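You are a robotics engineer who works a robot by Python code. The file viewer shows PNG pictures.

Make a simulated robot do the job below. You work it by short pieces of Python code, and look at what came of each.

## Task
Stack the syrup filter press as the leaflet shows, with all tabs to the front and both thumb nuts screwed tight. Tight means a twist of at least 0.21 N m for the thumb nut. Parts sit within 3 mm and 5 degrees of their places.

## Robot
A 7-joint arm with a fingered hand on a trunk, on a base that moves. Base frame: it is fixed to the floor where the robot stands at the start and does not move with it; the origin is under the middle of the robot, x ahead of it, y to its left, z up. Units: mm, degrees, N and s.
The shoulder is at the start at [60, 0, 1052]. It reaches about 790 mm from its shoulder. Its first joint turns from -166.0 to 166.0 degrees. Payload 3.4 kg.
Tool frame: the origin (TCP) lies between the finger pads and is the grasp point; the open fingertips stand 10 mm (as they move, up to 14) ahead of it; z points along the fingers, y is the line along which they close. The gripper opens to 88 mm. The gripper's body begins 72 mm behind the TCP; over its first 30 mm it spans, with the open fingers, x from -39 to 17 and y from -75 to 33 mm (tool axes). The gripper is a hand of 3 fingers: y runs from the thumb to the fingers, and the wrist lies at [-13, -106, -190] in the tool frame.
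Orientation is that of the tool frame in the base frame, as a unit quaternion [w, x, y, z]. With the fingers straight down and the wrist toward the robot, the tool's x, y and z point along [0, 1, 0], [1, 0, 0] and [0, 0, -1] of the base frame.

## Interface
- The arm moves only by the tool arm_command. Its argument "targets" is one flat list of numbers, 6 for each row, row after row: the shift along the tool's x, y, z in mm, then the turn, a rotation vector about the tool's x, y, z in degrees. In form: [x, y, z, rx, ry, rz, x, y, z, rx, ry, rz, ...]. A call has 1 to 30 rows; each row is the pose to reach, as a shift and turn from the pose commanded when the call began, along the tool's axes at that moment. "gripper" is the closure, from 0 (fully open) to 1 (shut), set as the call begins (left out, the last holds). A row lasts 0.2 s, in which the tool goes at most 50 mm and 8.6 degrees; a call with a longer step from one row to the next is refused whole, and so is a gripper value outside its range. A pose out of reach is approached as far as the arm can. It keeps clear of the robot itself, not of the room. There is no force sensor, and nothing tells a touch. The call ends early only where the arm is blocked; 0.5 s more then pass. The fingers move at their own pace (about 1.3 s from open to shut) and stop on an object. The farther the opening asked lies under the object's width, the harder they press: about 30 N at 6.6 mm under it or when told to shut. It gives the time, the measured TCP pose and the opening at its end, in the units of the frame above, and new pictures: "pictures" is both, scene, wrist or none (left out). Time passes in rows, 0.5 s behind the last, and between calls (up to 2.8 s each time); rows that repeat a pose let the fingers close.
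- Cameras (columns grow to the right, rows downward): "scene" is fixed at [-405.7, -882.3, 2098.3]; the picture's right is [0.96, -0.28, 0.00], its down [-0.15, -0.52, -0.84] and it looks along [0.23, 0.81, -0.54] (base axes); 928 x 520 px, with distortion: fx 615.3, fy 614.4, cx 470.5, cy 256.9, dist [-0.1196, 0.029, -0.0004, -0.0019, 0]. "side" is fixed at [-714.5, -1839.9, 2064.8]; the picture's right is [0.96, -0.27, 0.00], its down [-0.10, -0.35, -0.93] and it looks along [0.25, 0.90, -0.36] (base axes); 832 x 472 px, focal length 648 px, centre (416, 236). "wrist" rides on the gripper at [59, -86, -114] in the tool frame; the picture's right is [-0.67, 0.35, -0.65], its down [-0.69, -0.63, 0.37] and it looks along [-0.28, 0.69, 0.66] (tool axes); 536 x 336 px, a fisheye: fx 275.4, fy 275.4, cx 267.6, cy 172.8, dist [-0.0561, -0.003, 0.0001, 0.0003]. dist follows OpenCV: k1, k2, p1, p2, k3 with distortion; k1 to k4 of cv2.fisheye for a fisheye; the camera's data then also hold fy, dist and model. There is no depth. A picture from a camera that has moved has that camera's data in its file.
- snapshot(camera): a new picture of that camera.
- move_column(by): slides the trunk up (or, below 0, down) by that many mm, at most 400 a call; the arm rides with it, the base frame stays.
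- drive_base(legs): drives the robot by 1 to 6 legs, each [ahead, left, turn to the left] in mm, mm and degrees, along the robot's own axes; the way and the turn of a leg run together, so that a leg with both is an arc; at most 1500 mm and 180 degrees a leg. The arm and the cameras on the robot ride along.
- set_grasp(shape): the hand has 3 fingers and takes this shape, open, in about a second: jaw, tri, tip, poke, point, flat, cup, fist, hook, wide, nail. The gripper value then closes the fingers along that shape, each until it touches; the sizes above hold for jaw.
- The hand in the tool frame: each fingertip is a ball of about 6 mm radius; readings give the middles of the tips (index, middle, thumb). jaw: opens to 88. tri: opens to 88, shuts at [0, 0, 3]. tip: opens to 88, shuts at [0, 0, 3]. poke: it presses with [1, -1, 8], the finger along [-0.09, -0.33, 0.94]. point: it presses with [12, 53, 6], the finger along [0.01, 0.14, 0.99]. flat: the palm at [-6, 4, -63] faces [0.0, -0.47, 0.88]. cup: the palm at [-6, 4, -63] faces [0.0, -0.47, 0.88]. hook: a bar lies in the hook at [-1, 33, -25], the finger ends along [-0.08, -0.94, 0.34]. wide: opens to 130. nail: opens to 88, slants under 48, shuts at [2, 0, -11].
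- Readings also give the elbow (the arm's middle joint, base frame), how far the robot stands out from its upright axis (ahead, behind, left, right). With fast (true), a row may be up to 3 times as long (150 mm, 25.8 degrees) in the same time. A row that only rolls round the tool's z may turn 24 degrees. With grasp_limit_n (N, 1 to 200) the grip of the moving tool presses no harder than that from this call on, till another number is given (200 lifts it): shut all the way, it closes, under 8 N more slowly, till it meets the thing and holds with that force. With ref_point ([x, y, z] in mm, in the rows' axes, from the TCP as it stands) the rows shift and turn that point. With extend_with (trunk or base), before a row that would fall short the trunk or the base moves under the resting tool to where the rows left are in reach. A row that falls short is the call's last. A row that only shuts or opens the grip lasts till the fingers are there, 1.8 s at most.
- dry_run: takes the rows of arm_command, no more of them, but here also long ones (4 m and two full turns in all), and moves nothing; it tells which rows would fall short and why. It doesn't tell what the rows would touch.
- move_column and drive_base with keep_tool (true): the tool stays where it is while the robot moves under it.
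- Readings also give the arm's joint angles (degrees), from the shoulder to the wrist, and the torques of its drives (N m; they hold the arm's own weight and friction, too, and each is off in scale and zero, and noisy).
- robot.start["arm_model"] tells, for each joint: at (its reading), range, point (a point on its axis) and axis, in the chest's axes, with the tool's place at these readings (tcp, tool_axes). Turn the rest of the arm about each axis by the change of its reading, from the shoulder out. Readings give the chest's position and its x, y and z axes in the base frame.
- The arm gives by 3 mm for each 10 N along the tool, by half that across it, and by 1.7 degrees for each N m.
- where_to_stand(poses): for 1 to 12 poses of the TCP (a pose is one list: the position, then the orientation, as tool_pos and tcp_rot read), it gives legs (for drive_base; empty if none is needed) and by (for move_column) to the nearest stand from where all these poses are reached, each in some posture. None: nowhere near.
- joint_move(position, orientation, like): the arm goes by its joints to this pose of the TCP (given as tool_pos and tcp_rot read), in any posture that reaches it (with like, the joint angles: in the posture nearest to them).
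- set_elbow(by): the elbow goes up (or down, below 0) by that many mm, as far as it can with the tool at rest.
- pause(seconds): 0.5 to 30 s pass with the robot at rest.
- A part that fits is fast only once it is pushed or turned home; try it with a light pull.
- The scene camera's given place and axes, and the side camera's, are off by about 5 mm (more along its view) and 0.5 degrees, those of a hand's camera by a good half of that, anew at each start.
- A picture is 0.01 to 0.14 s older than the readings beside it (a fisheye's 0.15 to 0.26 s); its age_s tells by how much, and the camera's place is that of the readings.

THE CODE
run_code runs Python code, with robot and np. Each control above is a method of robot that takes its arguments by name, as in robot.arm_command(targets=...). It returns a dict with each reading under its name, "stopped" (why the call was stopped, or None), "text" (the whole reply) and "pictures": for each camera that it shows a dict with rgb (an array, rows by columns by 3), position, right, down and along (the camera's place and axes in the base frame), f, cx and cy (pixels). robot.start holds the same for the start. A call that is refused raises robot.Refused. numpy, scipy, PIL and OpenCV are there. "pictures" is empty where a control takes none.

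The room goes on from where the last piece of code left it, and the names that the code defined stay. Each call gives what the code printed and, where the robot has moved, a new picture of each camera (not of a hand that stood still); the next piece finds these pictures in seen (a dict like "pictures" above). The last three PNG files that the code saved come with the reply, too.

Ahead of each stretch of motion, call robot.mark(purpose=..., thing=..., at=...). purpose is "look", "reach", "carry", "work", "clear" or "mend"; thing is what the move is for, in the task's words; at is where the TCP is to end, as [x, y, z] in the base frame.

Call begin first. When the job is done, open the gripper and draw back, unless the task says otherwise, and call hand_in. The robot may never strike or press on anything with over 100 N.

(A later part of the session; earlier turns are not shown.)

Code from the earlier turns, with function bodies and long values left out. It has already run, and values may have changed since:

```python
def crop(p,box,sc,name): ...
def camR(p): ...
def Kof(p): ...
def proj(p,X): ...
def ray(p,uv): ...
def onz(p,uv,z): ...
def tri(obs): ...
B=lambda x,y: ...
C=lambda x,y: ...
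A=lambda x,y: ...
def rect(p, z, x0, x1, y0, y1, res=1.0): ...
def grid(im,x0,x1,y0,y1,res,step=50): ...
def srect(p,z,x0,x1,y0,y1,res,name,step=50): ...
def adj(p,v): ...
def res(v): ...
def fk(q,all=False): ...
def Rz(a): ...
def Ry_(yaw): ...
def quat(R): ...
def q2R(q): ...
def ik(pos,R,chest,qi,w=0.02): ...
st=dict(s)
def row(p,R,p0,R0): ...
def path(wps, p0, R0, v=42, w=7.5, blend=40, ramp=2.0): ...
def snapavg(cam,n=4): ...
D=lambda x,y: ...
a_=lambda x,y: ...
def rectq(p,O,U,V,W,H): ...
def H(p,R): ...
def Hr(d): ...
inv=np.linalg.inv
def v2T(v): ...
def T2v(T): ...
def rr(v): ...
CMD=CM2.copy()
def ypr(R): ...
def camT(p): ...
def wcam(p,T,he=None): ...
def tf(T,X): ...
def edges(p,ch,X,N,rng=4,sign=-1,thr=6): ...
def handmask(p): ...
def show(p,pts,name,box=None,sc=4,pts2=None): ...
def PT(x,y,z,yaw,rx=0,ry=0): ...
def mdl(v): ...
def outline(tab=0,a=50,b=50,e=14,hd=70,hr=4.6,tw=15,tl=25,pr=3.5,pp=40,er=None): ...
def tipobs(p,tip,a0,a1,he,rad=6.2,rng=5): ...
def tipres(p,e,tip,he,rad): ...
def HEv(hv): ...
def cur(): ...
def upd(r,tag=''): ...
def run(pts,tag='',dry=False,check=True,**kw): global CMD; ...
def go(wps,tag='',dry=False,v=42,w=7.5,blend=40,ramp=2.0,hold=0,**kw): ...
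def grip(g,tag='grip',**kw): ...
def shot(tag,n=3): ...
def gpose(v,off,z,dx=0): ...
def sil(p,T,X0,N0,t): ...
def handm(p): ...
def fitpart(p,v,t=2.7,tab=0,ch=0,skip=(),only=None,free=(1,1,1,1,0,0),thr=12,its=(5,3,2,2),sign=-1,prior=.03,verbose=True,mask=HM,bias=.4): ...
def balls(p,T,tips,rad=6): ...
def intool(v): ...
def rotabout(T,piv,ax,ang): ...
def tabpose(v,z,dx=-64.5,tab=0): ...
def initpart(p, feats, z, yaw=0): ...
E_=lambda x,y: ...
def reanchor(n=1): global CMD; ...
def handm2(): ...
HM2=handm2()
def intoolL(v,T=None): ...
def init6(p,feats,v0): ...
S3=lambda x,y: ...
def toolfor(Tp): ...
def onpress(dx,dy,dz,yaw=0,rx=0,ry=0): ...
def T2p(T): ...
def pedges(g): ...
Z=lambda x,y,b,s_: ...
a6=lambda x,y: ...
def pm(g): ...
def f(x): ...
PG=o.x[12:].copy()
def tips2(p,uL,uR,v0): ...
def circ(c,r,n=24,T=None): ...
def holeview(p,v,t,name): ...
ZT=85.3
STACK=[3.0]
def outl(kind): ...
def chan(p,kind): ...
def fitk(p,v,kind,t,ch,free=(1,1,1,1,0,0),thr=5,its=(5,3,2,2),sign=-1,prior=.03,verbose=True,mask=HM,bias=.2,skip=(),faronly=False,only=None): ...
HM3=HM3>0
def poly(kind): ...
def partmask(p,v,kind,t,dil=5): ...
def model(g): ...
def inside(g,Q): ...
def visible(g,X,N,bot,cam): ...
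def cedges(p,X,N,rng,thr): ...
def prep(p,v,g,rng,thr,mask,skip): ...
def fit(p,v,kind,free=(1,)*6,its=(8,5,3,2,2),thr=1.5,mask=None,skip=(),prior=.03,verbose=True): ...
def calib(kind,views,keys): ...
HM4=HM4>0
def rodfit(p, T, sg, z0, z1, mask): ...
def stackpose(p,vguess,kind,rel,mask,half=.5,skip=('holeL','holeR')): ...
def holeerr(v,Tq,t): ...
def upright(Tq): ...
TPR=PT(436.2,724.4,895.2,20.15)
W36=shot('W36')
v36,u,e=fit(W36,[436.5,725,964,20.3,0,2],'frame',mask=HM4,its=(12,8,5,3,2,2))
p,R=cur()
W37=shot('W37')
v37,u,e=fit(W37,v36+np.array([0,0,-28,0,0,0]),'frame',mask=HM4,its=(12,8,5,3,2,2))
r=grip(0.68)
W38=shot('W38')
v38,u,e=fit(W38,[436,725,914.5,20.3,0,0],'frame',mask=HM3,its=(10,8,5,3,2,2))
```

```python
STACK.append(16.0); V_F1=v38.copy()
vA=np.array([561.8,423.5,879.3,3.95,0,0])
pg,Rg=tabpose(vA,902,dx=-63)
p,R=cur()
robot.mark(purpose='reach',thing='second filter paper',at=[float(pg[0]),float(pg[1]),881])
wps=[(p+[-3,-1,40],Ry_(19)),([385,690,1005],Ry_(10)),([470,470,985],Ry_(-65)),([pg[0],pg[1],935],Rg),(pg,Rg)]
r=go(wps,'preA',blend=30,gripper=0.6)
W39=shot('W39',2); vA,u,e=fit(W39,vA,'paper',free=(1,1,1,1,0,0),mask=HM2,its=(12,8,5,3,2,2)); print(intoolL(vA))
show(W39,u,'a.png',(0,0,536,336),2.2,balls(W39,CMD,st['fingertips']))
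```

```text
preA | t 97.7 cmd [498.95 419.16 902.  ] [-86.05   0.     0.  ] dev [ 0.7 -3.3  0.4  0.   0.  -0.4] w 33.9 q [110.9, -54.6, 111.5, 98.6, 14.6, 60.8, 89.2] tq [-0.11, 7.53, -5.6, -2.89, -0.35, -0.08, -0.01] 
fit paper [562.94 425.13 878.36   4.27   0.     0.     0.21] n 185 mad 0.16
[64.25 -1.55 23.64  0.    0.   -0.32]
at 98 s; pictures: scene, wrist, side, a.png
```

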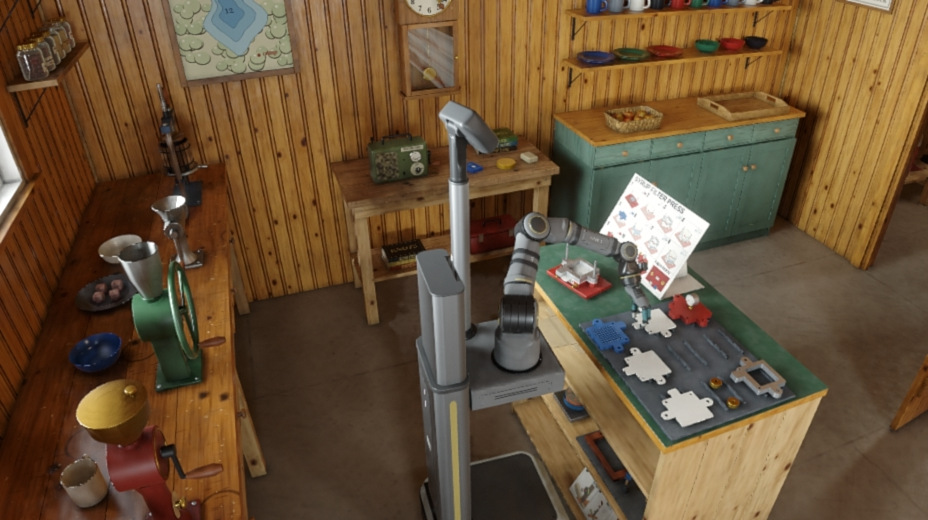

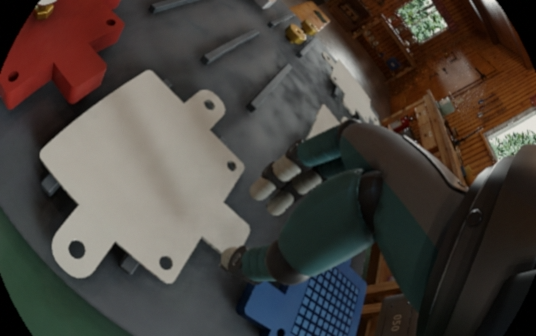

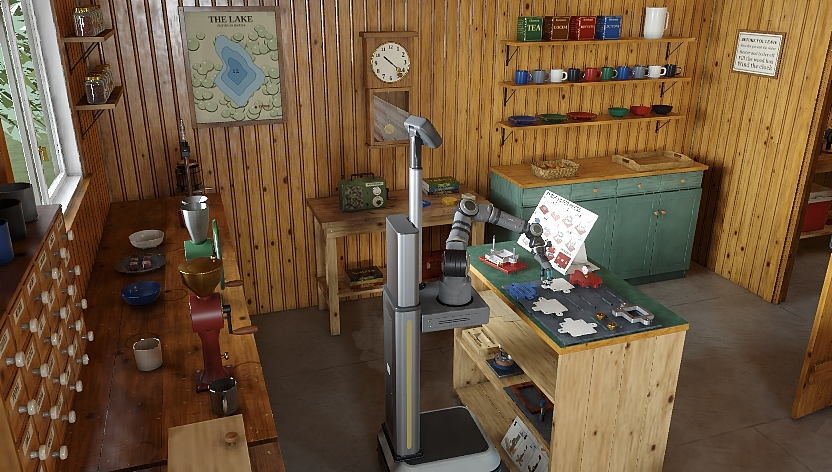

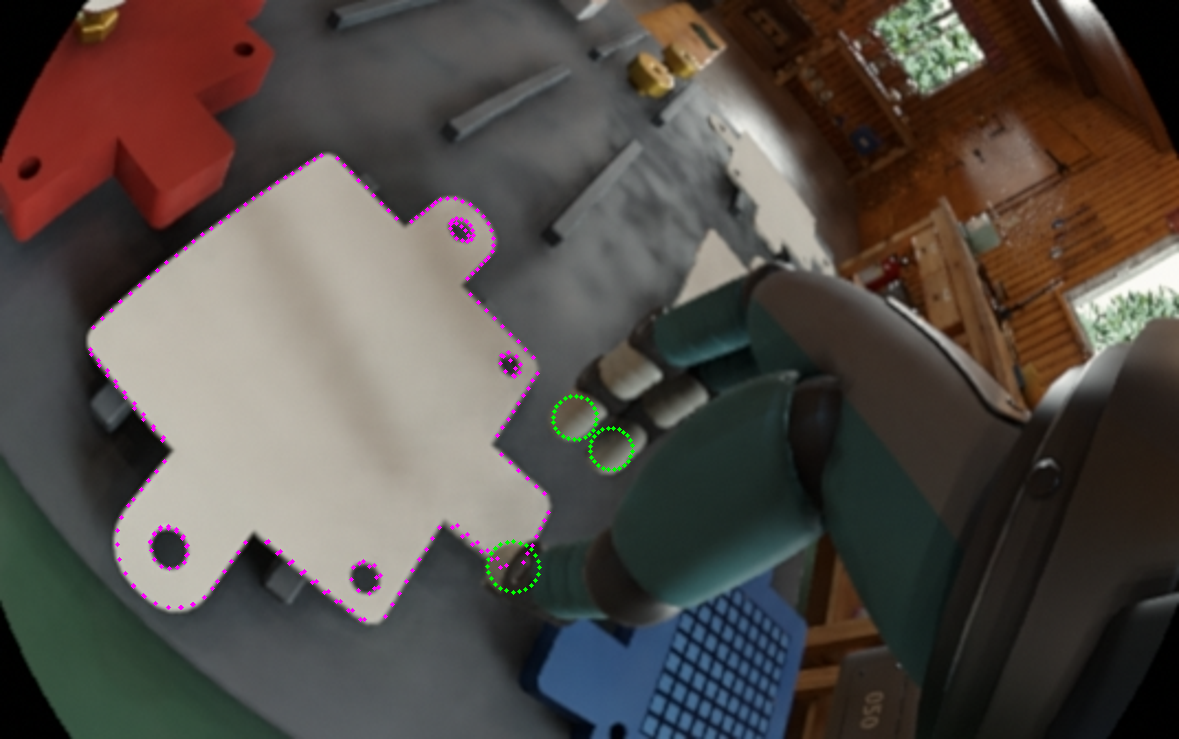

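```python
def pinchtab(v,tag,kind='paper',ztop=1.5,dx=-63,tab=0,tol=(1.2,1.5,0.7),force=6,g=0.76):
    pg,Rg=tabpose(v,v[2]+ztop,dx=dx,tab=tab)
    go([(pg,Rg)],'at'+tag,v=10,ramp=1.5)
    W=shot('at'+tag,2); v,u,e=fit(W,v,kind,free=(1,1,1,1,0,0),mask=HM2,its=(8,5,3,2,2))
    pg,Rg=tabpose(v,v[2]+ztop,dx=dx,tab=tab); d=CMD[:3,:3].T@(pg-CMD[:3,3]); print('off',d)
    if np.any(np.abs(d)>tol): go([(pg,Rg)],'fix'+tag,v=6,ramp=.5)
    grip(g,grasp_limit_n=force)
    W=shot('grip'+tag,2); v,u,e=fit(W,v,kind,mask=HM2,its=(8,5,3,2,2)); print(intoolL(v))
    show(W,u,'a.png',(0,0,400,336),3,balls(W,CMD,st['fingertips']))
    return v
v40=pinchtab(vA,'A')
```

```text
atA | t 99.0 cmd [500.12 420.44 879.86] [-85.73   0.     0.  ] dev [-1.5 -1.9  0.4  0.  -0.2 -0.1] w 33.9 q [111.5, -56.8, 113.5, 99.2, 16.1, 58.2, 89.8] tq [-0.04, 7.52, -5.69, -2.75, -0.34, -0.11, 0.03] 
fit paper [563.68 424.83 878.12   4.06   0.     0.     0.18] n 166 mad 0.18
off [0.72 0.13 0.24]
grip | t 99.9 cmd [500.12 420.44 879.86] [-85.73   0.     0.  ] dev [-1.5 -1.8  0.3  0.  -0.2 -0.1] w 23.9 q [111.5, -56.8, 113.5, 99.2, 16.2, 58.2, 89.8] tq [-0.09, 7.89, -5.75, -3.01, -0.4, -0.03, 0.0] 
[[4.9, 19.1, 3.5], [-10.0, 18.9, 3.4], [0.2, -17.6, 2.2]]
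fit paper [563.77 424.88 879.51   4.02   0.77  -0.11   0.17] n 163 mad 0.12
[63.81  0.32  0.35  0.77  0.11  0.25]
at 100 s; pictures: scene, wrist, side, a.png
```

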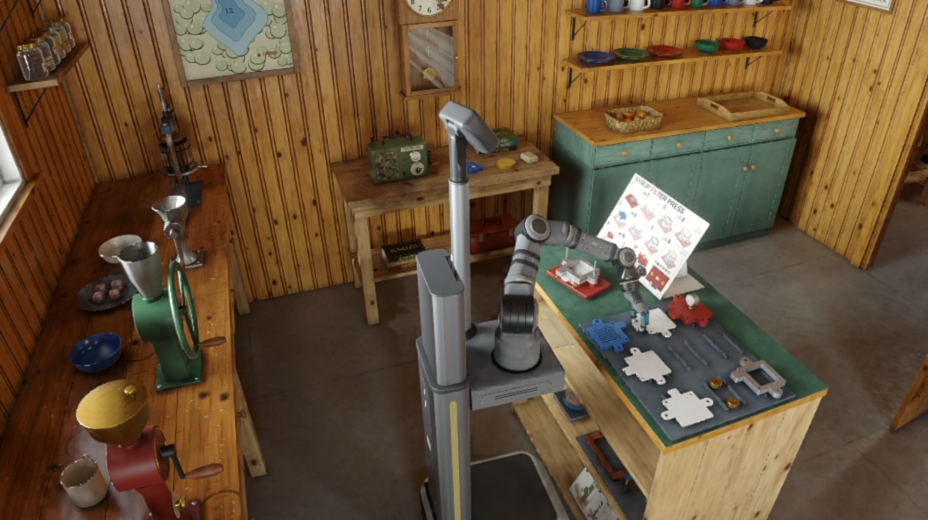

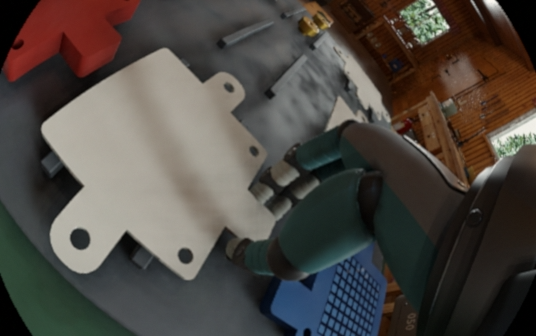

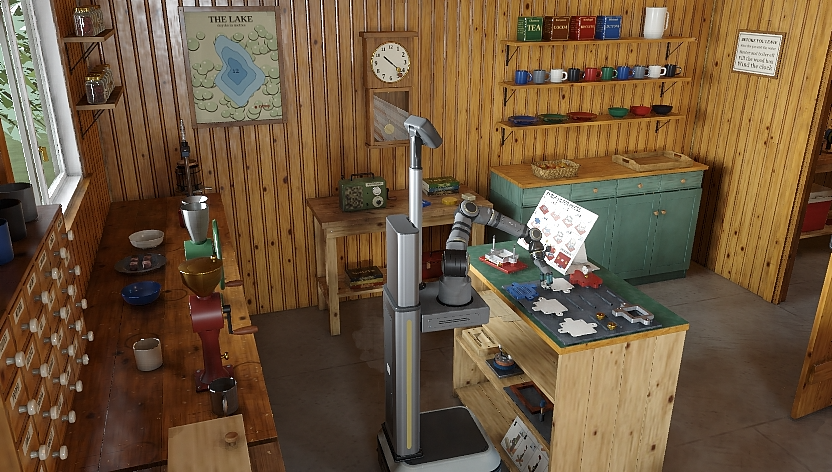

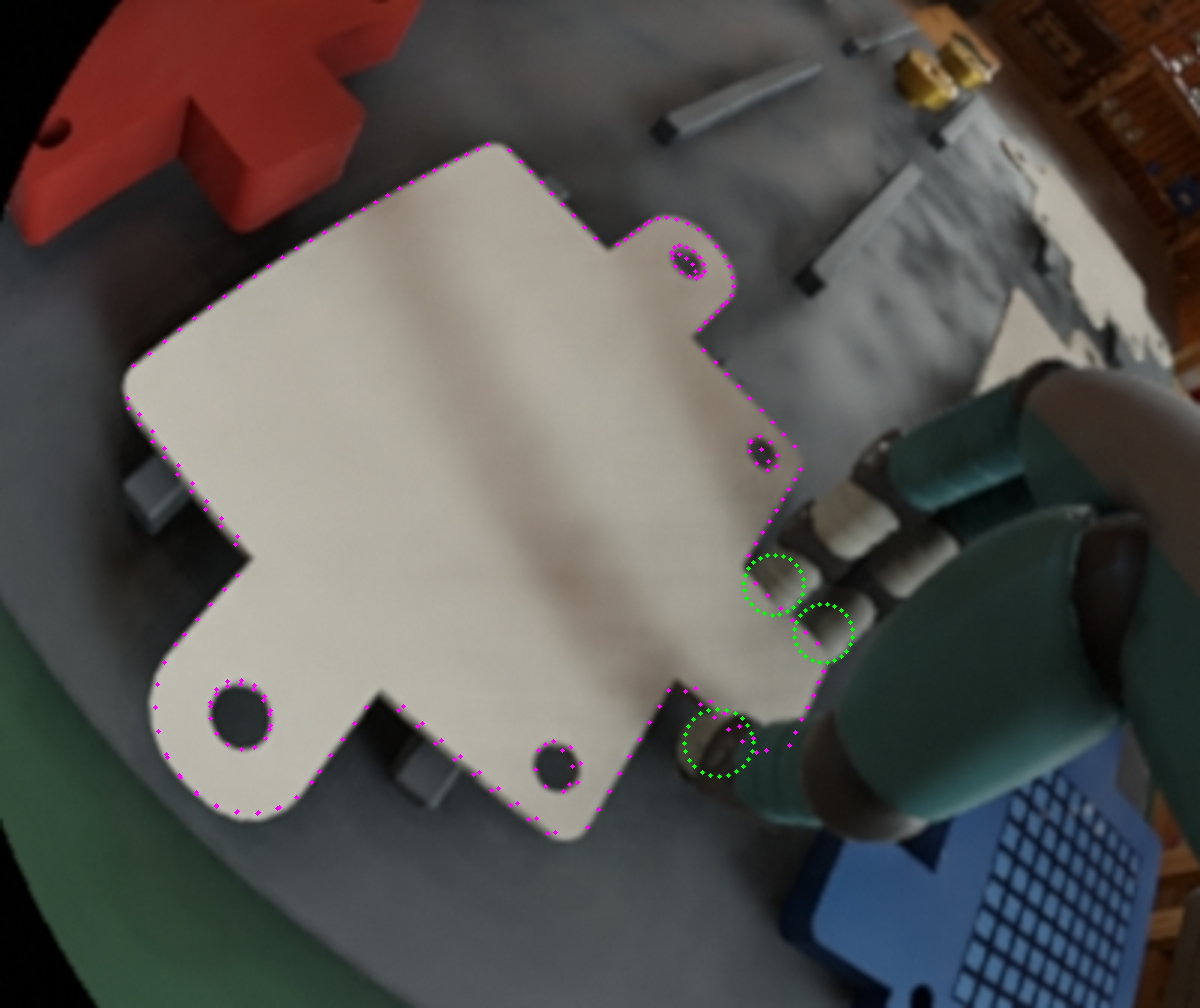

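```python
TPR=PT(435.6,725.4,895.4,20.28)
robot.mark(purpose='carry',thing='second filter paper',at=[376,703,924])
TG=inv(CMD)@PT(*v40); p,R=cur()
def droop(TG,a): return TG@H([-63,0,0],np.eye(3))@PT(0,0,0,0,0,a)@H([63,0,0],np.eye(3))
TG=droop(TG,5)
pts=path([(p+[-2,0,30],R),toolfor(PT(520,500,990,10)),toolfor(onpress(-30,-60,ZT+25)),toolfor(onpress(-28,0,ZT+17))],*cur(),v=32,blend=40,ramp=4)
r=run(pts,'toPress'); print(r['fingertips'])
W41=shot('W41'); v41,u,e=fit(W41,T2p(CMD@TG),'paper',its=(14,10,6,3,2,2),mask=HM2); print(intoolL(v41))
show(W41,u,'a.png',(0,0,400,336),3,proj(W41,tf(TPR,[[0,68,ZT],[0,-68,ZT]])))
```

```text
toPress | t 103.5 cmd [349.43 693.6  998.1 ] [-69.54  -0.79   4.89] dev [ 0.1 -1.6  0.2 -0.  -0.4 -0.1] w 18.8 q [69.6, -53.2, 103.1, 84.2, 13.8, 87.9, 107.2] tq [0.18, 7.99, -5.48, -3.66, -0.43, 0.09, 0.07] 
[[5.1, 16.0, 4.4], [-10.2, 16.2, 3.4], [-1.0, -17.3, 2.7]]
fit paper [ 406.55  715.31 1009.01   18.49    7.46   -0.65    0.3 ] n 30 mad 0.26
[61.81 -0.22 -5.67  8.15 -4.12  2.32]
at 104 s; pictures: scene, wrist, side, a.png
```

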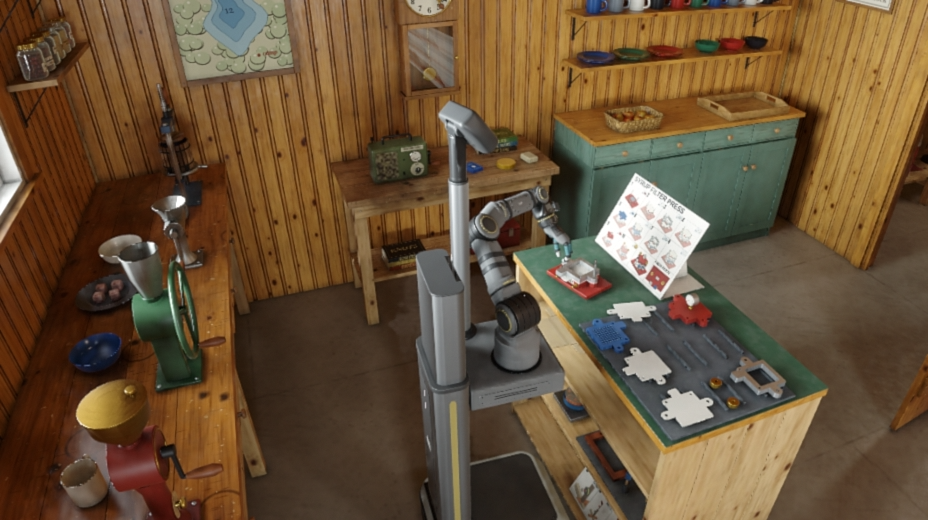

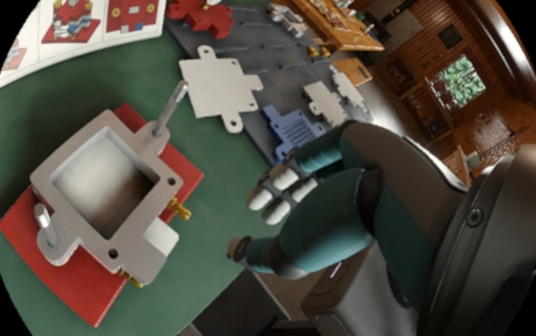

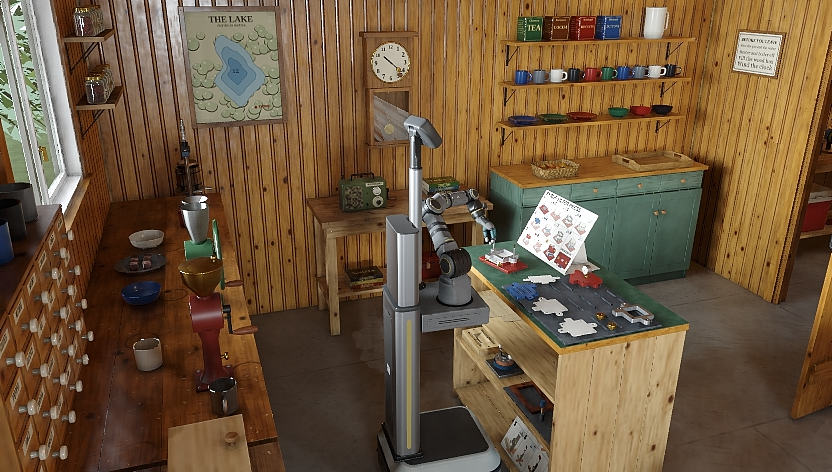

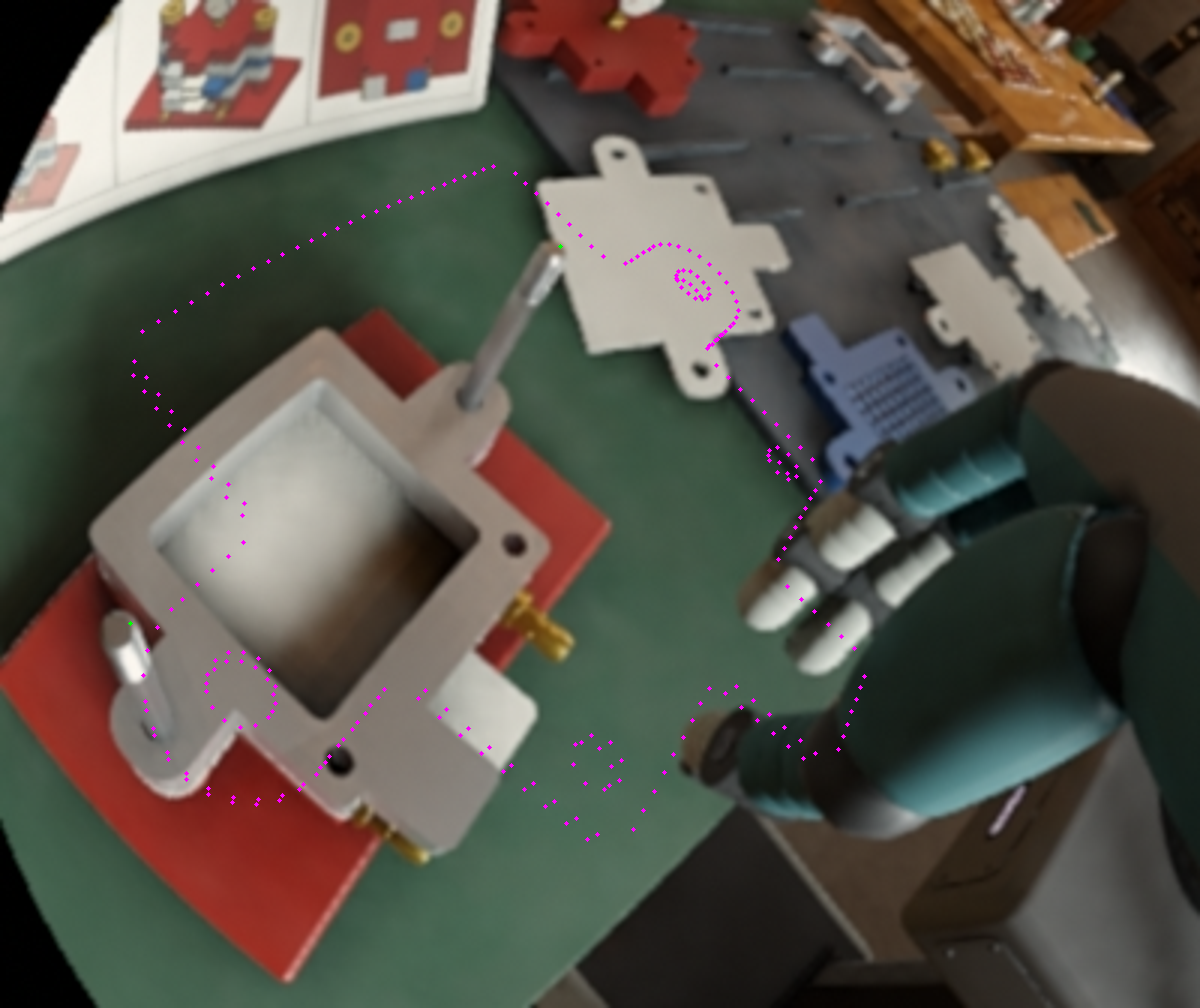

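```python
v42=init6(W41,[((0,68,0),S3(618,153)),((0,-68,0),S3(701,370)),((-41,41,0),S3(702,188)),((-41,-41,0),S3(755,313)),((49,49,0),S3(540,184)),((49,-49,0),S3(590,351))],[530,500,872,80,0,0]) 
v42b=init6(W41,[((0,-68,0),S3(618,153)),((0,68,0),S3(701,370)),((-41,-41,0),S3(702,188)),((-41,41,0),S3(755,313)),((49,-49,0),S3(540,184)),((49,49,0),S3(590,351))],[530,500,872,80,0,0]); print(v42,v42b)
v42,u,e=fit(W41,v42b,'paper',its=(4,3,2,2),mask=HM2)
print(tf(PT(*v42),[[-76,13,0],[-76,-13,0],[-50,50,0],[-50,-50,0],[50,50,0],[50,-50,0],[0,81,0],[0,-81,0]]))
show(W41,u,'a.png',(160,30,290,150),8)
crop(seen['scene'],(590,280,700,350),10,'b.png')
vq,u,e=fit(W41,np.r_[435.5,725,914.5,20.2,0,0],'frame',its=(6,4,3,2,2),mask=HM2,skip=['holeL','holeR'])
x=tips2(W41,S3(118,632),S3(553,250),T2p(TPR)); print(x[:2],x[2]+PG[4],x[3])
show(W41,u,'c.png',(0,60,220,336),4)
```

```text
init res 0.31788777305612825
init res 0.3178876840902376
[523.67 505.06 872.19 -66.44  53.48 158.79] [523.67 505.06 872.19  76.33  -3.97  11.8 ]
fit paper [523.63 505.45 873.26  76.73  -3.89  10.53   0.1 ] n 192 mad 0.16
[[493.38 435.73 886.26]
 [518.66 429.93 888.01]
 [463.42 468.82 879.02]
 [560.67 446.52 885.76]
 [486.59 564.37 860.76]
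 [583.84 542.07 867.5 ]
 [444.86 523.51 867.8 ]
 [602.41 487.39 878.72]]
fit frame [434.68 728.48 913.59  19.74  -0.1    0.46   0.52] n 211 mad 0.11
[435.09 728.09] 980.5619719257672 20.101968752935615
at 104 s; pictures: a.png, b.png, c.png
```

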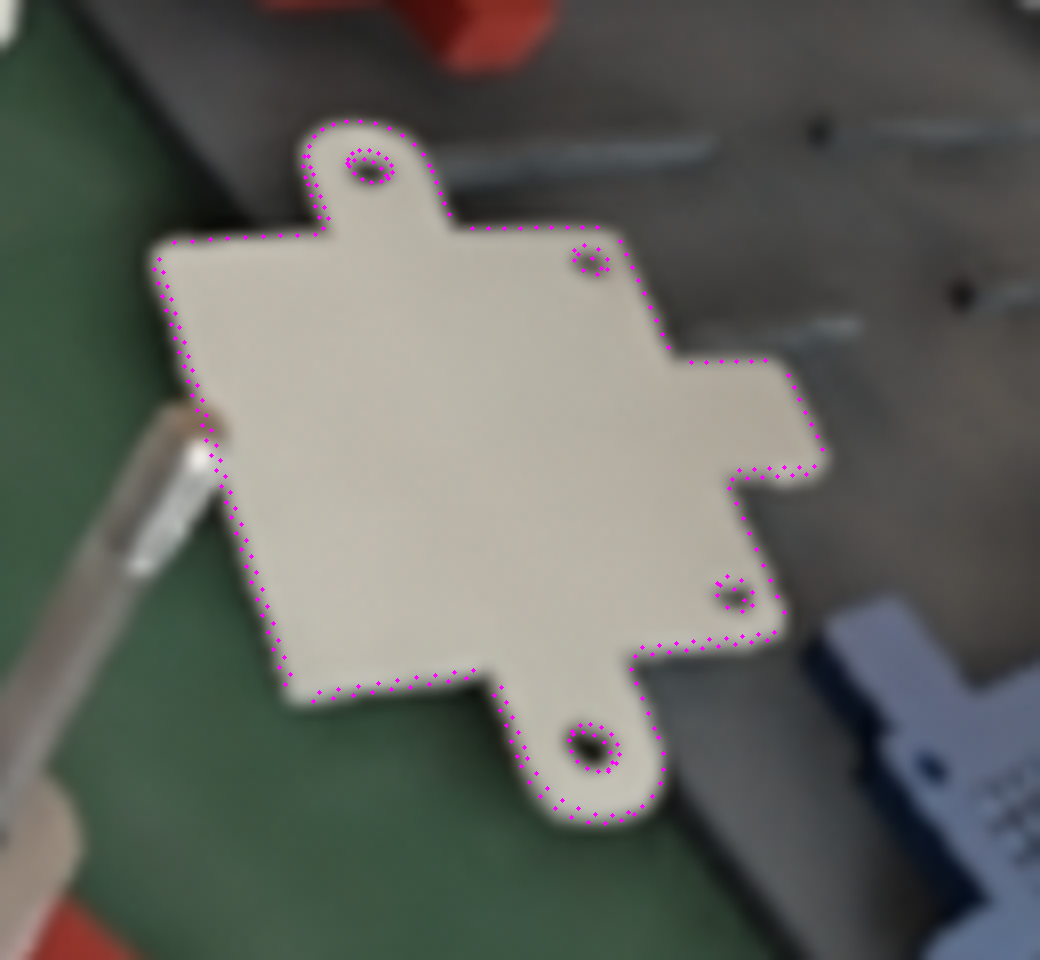

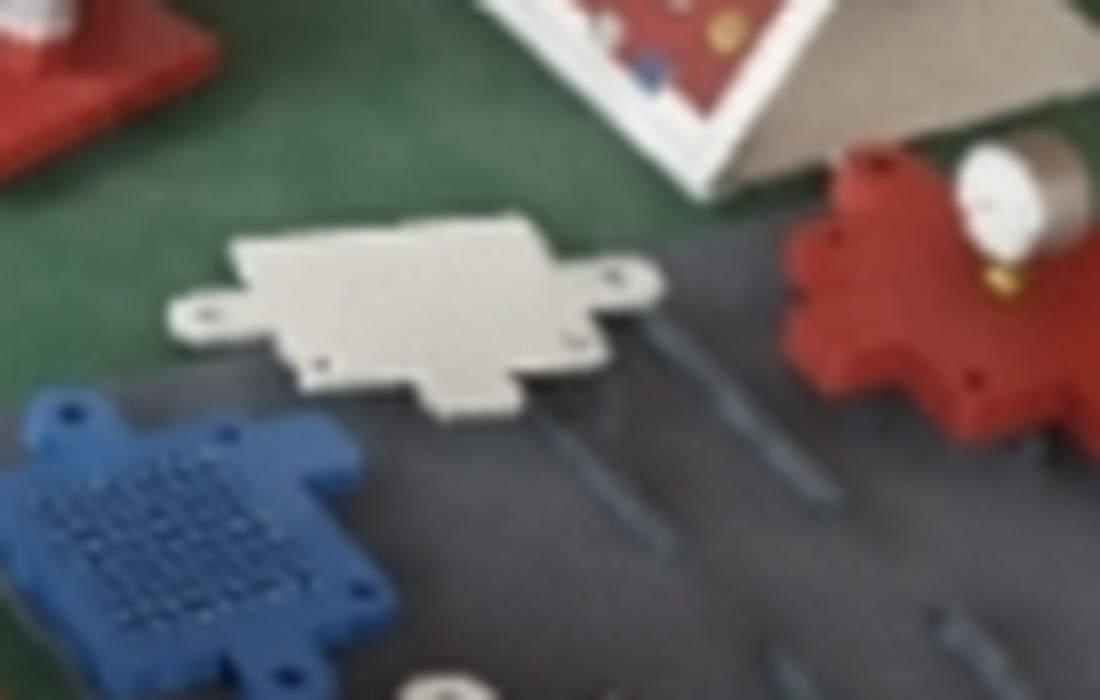

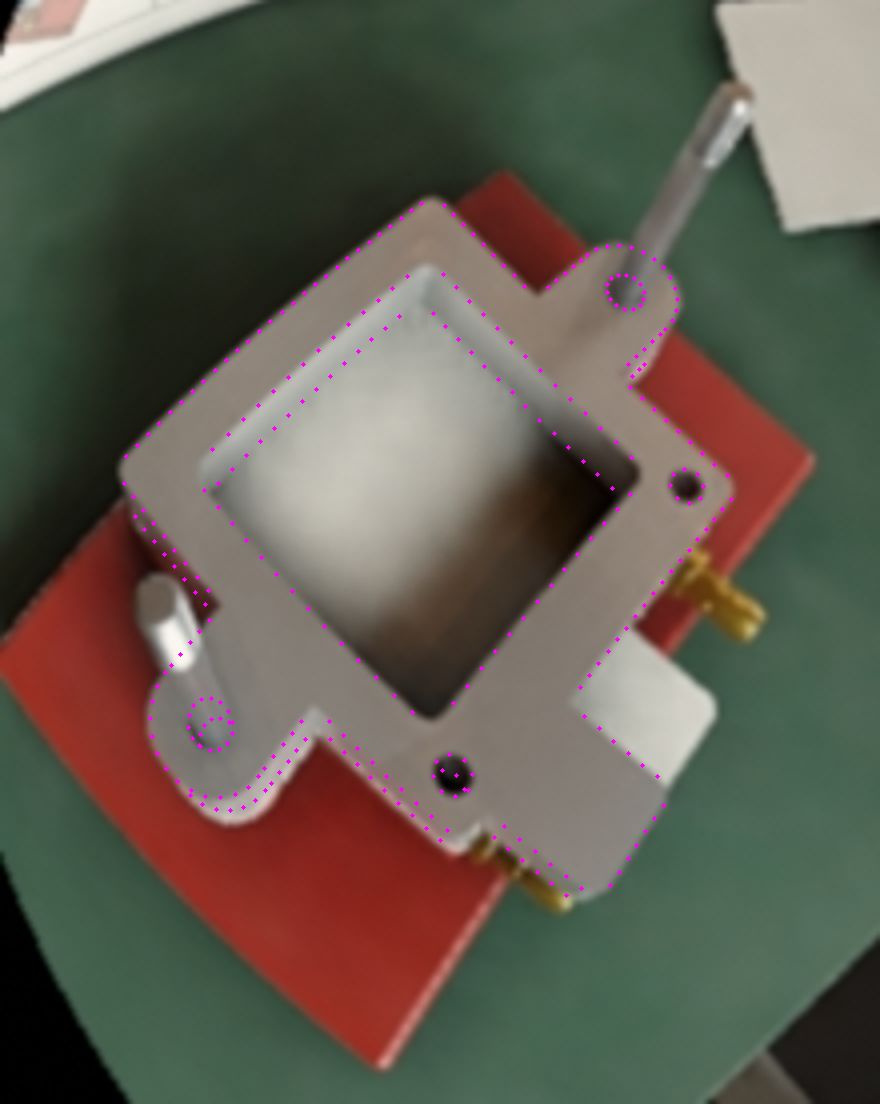

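```python
E3=np.eye(3)
def tabT(v,dx=-61.8,tab=0,zc=-1.1,pitch=7,up=0):
    T=PT(*v)@H([dx-2,tab,zc+up],E3)@PT(0,0,0,0,0,pitch)@H([0,0,0],Ry_(-90))@H([2,0,-2.9],E3); return T[:3,3],T[:3,:3]
pg,Rg=tabT(v42); robot.mark(purpose='mend',thing='second filter paper',at=[float(x) for x in pg])
p,R=cur()
r=go([([385,600,1005],Ry_(-50)),tabT(v42,up=75),tabT(v42,up=24)],'preA2',blend=50,gripper=0.5); print(r['fingertips'])
W43=shot('W43',2); v43,u,e=fit(W43,v42,'paper',mask=HM2,its=(14,10,6,3,2,2)); print(intoolL(v43))
show(W43,u,'a.png',(0,0,536,336),2.2,balls(W43,CMD,st['fingertips']))
```

```text
preA2 | t 106.8 cmd [508.79 451.65 909.53] [-12.91  -3.86 -17.54] dev [ 1.7 -3.9 -1.8  0.2 -0.3 -0.5] w 42.3 q [103.8, -33.3, 119.5, 117.9, -24.2, 21.0, 55.8] tq [-0.16, 5.75, -3.76, -3.77, -0.09, -0.13, 0.07] 
[[5.5, 27.7, 3.8], [-9.3, 28.7, 4.4], [-0.5, -29.4, 2.9]]
fit paper [520.53 503.41 874.32  76.53  -3.29  10.82   0.37] n 186 mad 0.12
[61.19 -2.49 17.48  0.64  6.7   0.09]
at 107 s; pictures: scene, wrist, side, a.png
```

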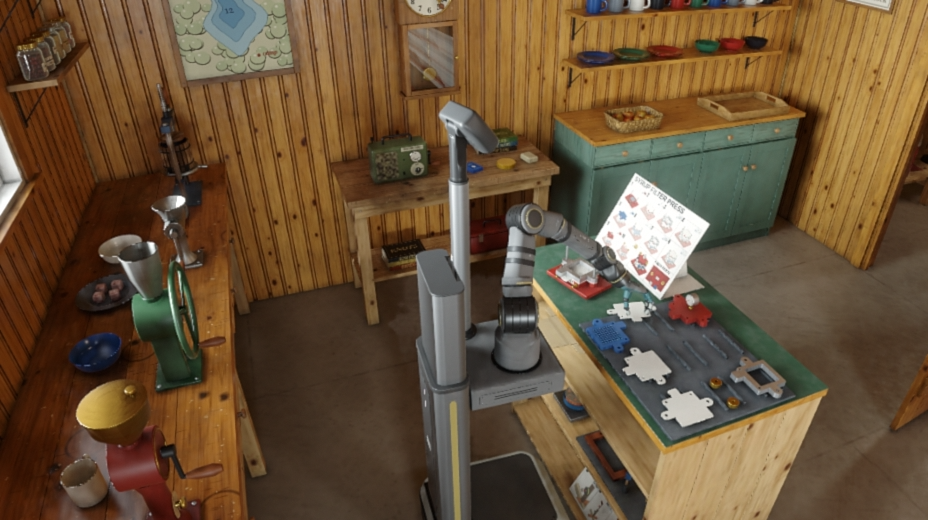

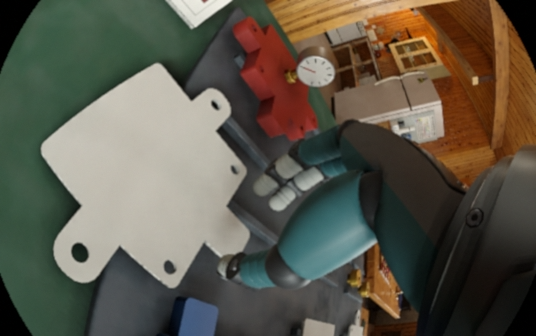

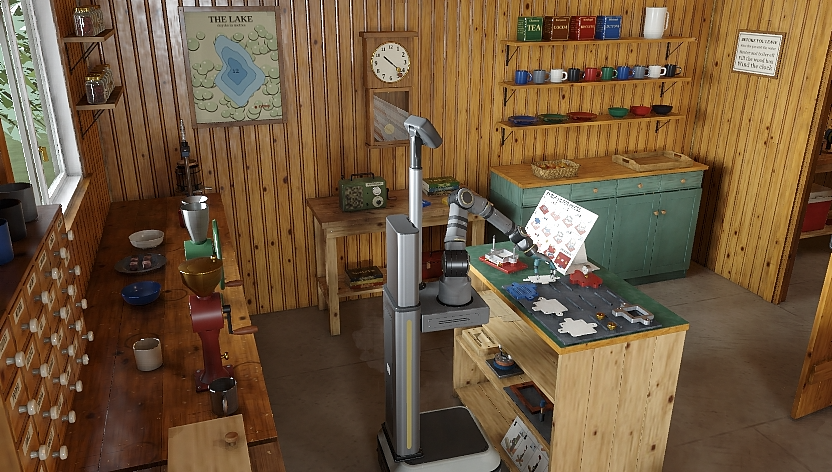

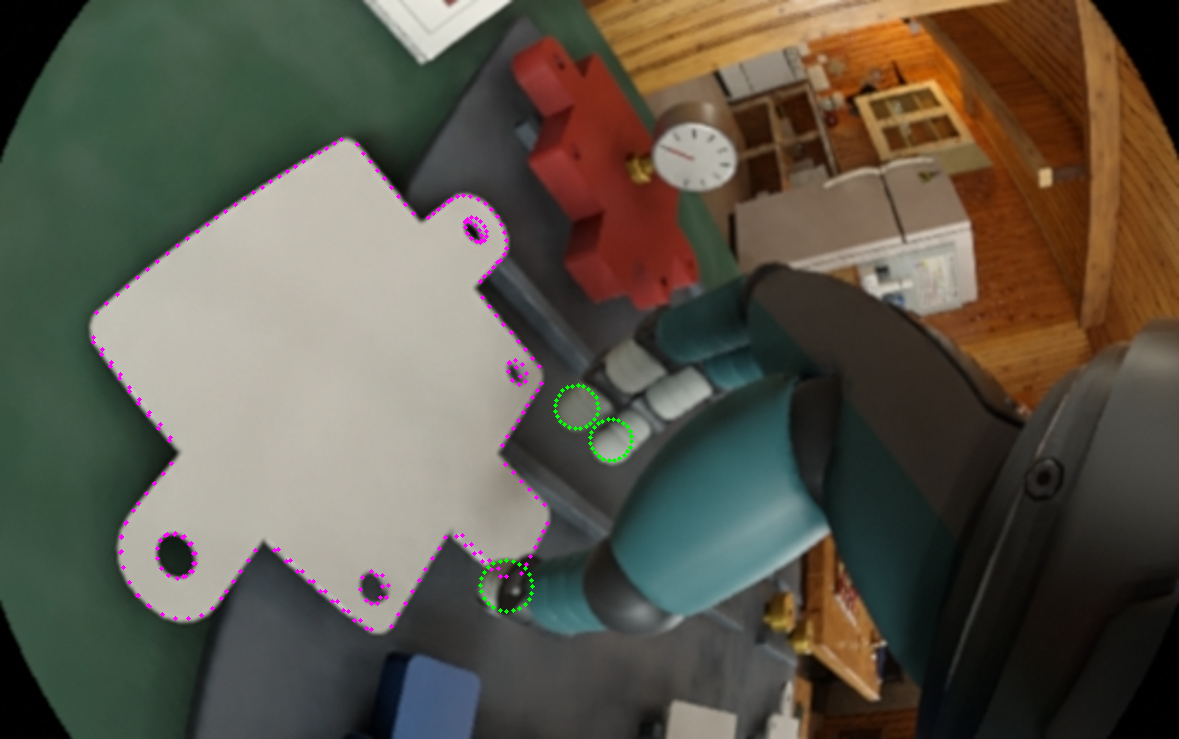

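```python
def pinch2(v,tag,kind='paper',dx=-61.8,tab=0,zc=-1.1,pitch=7,tol=(0.8,1.5,0.6),force=5,g=0.745,free=(1,)*6,close=True):
    go([tabT(v,dx-2,tab,zc,pitch,up=6),tabT(v,dx-.5,tab,zc,pitch)],'at'+tag,v=9,ramp=1.5,blend=4)
    W=shot('at'+tag,2); v,u,e=fit(W,v,kind,free=free,mask=HM2,its=(8,5,3,2,2))
    pg,Rg=tabT(v,dx,tab,zc,pitch); d=CMD[:3,:3].T@(pg-CMD[:3,3]); print('off',d)
    if np.any(np.abs(d)>tol):
        go([(pg,Rg)],'fix'+tag,v=6,ramp=.5)
        W=shot('fix'+tag,2); v,u,e=fit(W,v,kind,free=free,mask=HM2,its=(5,3,2,2))
        pg,Rg=tabT(v,dx,tab,zc,pitch); d=CMD[:3,:3].T@(pg-CMD[:3,3]); print('off',d)
    if close:
        grip(g,grasp_limit_n=force)
        W=shot('grip'+tag,2); v,u,e=fit(W,v,kind,mask=HM2,its=(8,5,3,2,2))
    print(intoolL(v)); tipsrel(v)
    show(W,u,'a.png',(0,0,400,336),3,balls(W,CMD,st['fingertips']))
    return v
def tipsrel(v): print('tips in part',tf(inv(PT(*v))@CMD,st['fingertips']).round(1).tolist())
v44=pinch2(v43,'A2')
```

```text
atA2 | t 108.2 cmd [506.01 444.6  887.46] [-13.16  -3.27 -17.83] dev [ 0.5 -2.9  0.8 -0.  -0.5 -0.1] w 42.3 q [105.1, -36.3, 120.8, 119.2, -23.3, 18.1, 56.5] tq [0.19, 5.93, -3.46, -4.21, -0.01, -0.13, 0.06] 
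fit paper [522.5  502.37 872.88  76.3   -3.11  10.61   0.36] n 169 mad 0.11
off [0.46 1.84 1.82]
fixA2 | t 109.1 cmd [507.88 444.04 885.69] [-13.41  -3.1  -17.62] dev [ 0.4 -1.4  0.7  0.1 -0.5 -0.3] w 43.4 q [106.1, -36.5, 121.5, 118.8, -22.7, 18.0, 56.5] tq [-0.46, 6.04, -3.04, -3.47, -0.1, -0.17, 0.04] 
fit paper [521.91 502.05 873.14  76.56  -3.22  10.99   0.34] n 166 mad 0.1
off [-0.55 -0.21 -0.53]
grip | t 110.3 cmd [507.88 444.04 885.69] [-13.41  -3.1  -17.62] dev [ 0.6 -1.8  0.3  0.1 -0.5 -0.3] w 28.3 q [106.2, -36.5, 121.6, 118.8, -22.7, 18.0, 56.4] tq [0.11, 6.9, -3.74, -3.94, -0.11, -0.01, -0.02] 
[[4.9, 19.6, 2.8], [-9.3, 20.1, 3.5], [1.4, -17.7, 1.8]]
fit paper [522.26 503.26 874.5   76.99  -4.38   9.67   0.34] n 169 mad 0.1
[61.46 -0.35 -7.78 -1.41  7.98 -0.45]
tips in part [[-57.7, -19.3, -3.1], [-71.8, -19.7, -1.8], [-60.6, 17.9, -0.7]]
at 110 s; pictures: scene, wrist, side, a.png
```

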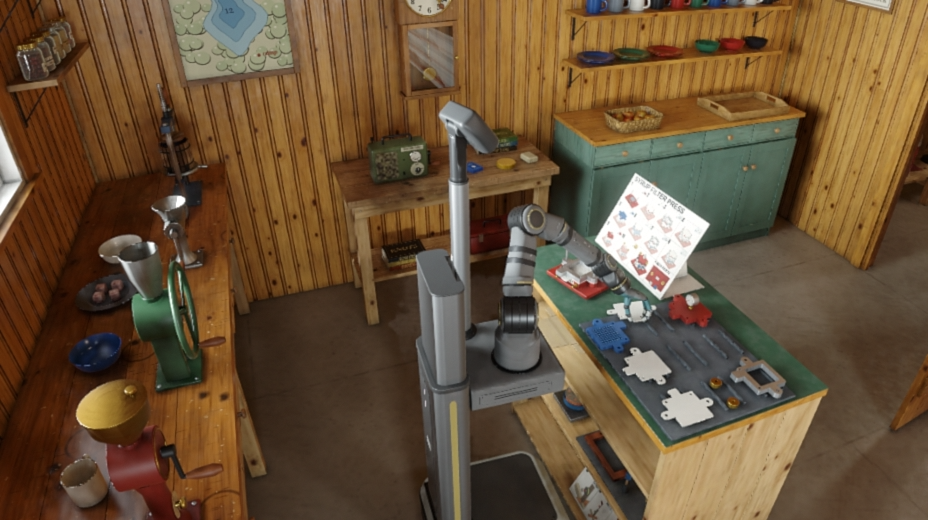

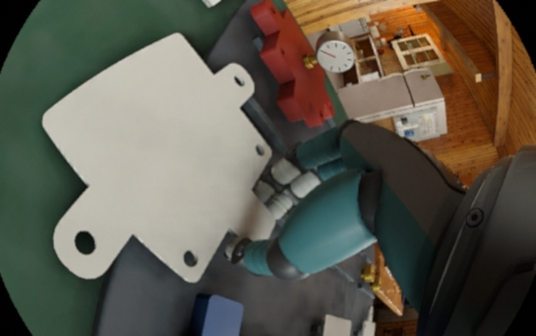

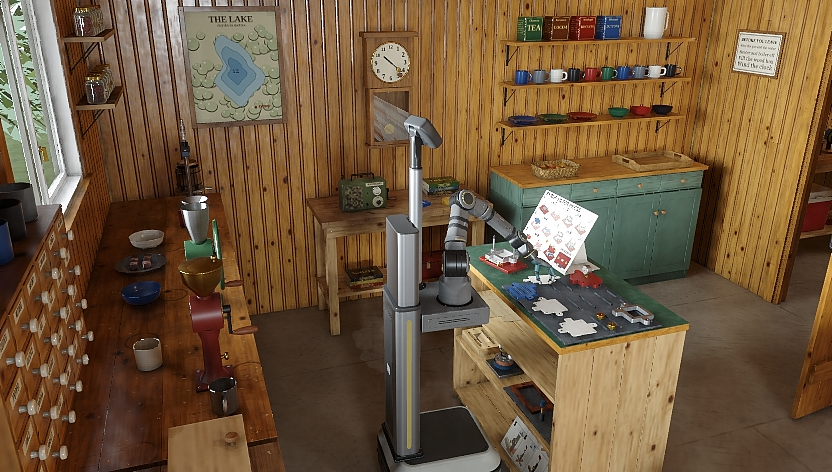

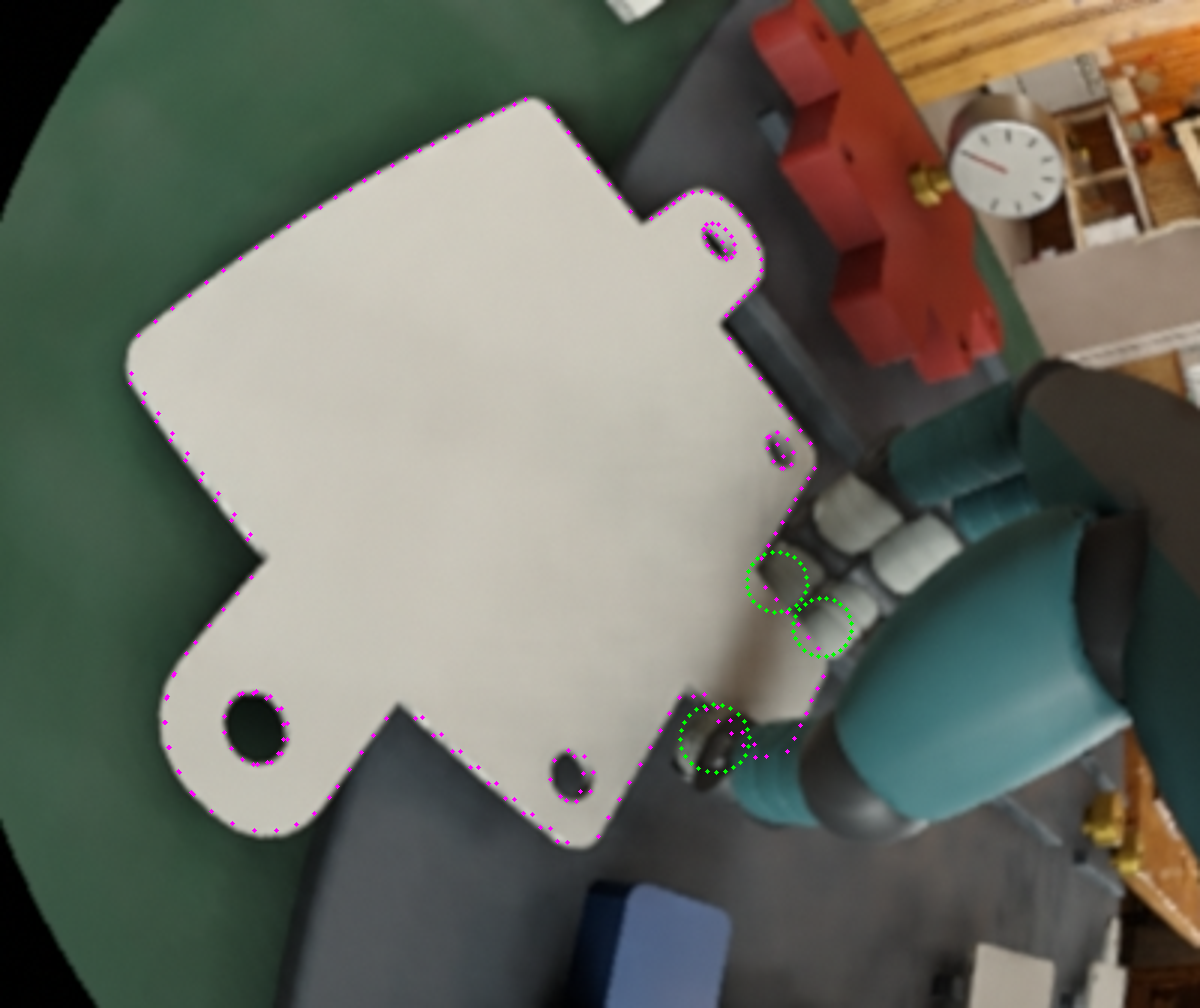

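```python
robot.mark(purpose='carry',thing='second filter paper',at=[376,703,924])
TG=inv(CMD)@PT(*v44)
r=go([toolfor(PT(522,503,908,74,0,0))],'liftA2',v=9,w=3,ramp=2); print(r['fingertips'])
W45=shot('W45',2); v45,u,e=fit(W45,T2p(CMD@TG),'paper',its=(14,10,6,3,2,2),mask=HM2); print(intoolL(v45)); tipsrel(v45)
show(W45,u,'a.png',(0,0,400,336),3)
```

```text
liftA2 | t 112.1 cmd [504.72 443.52 908.83] [-16.55   1.38  -7.99] dev [-0.3 -4.4  0.5  0.3 -0.4 -0.2] w 28.2 q [114.0, -23.9, 126.1, 119.5, -18.6, 20.1, 49.2] tq [0.07, 5.79, -1.9, -4.48, 0.0, -0.23, -0.01] 
[[4.8, 20.0, 2.3], [-9.3, 20.1, 3.5], [1.4, -17.7, 1.8]]
fit paper [521.63 502.43 896.73  74.02   2.27  10.1    0.33] n 168 mad 0.11
[62.38 -0.27  3.48  0.82 -2.13 -0.5 ]
tips in part [[-57.8, -19.8, -0.7], [-71.8, -19.8, -2.4], [-60.8, 18.0, -0.8]]
at 112 s; pictures: scene, wrist, side, a.png
```

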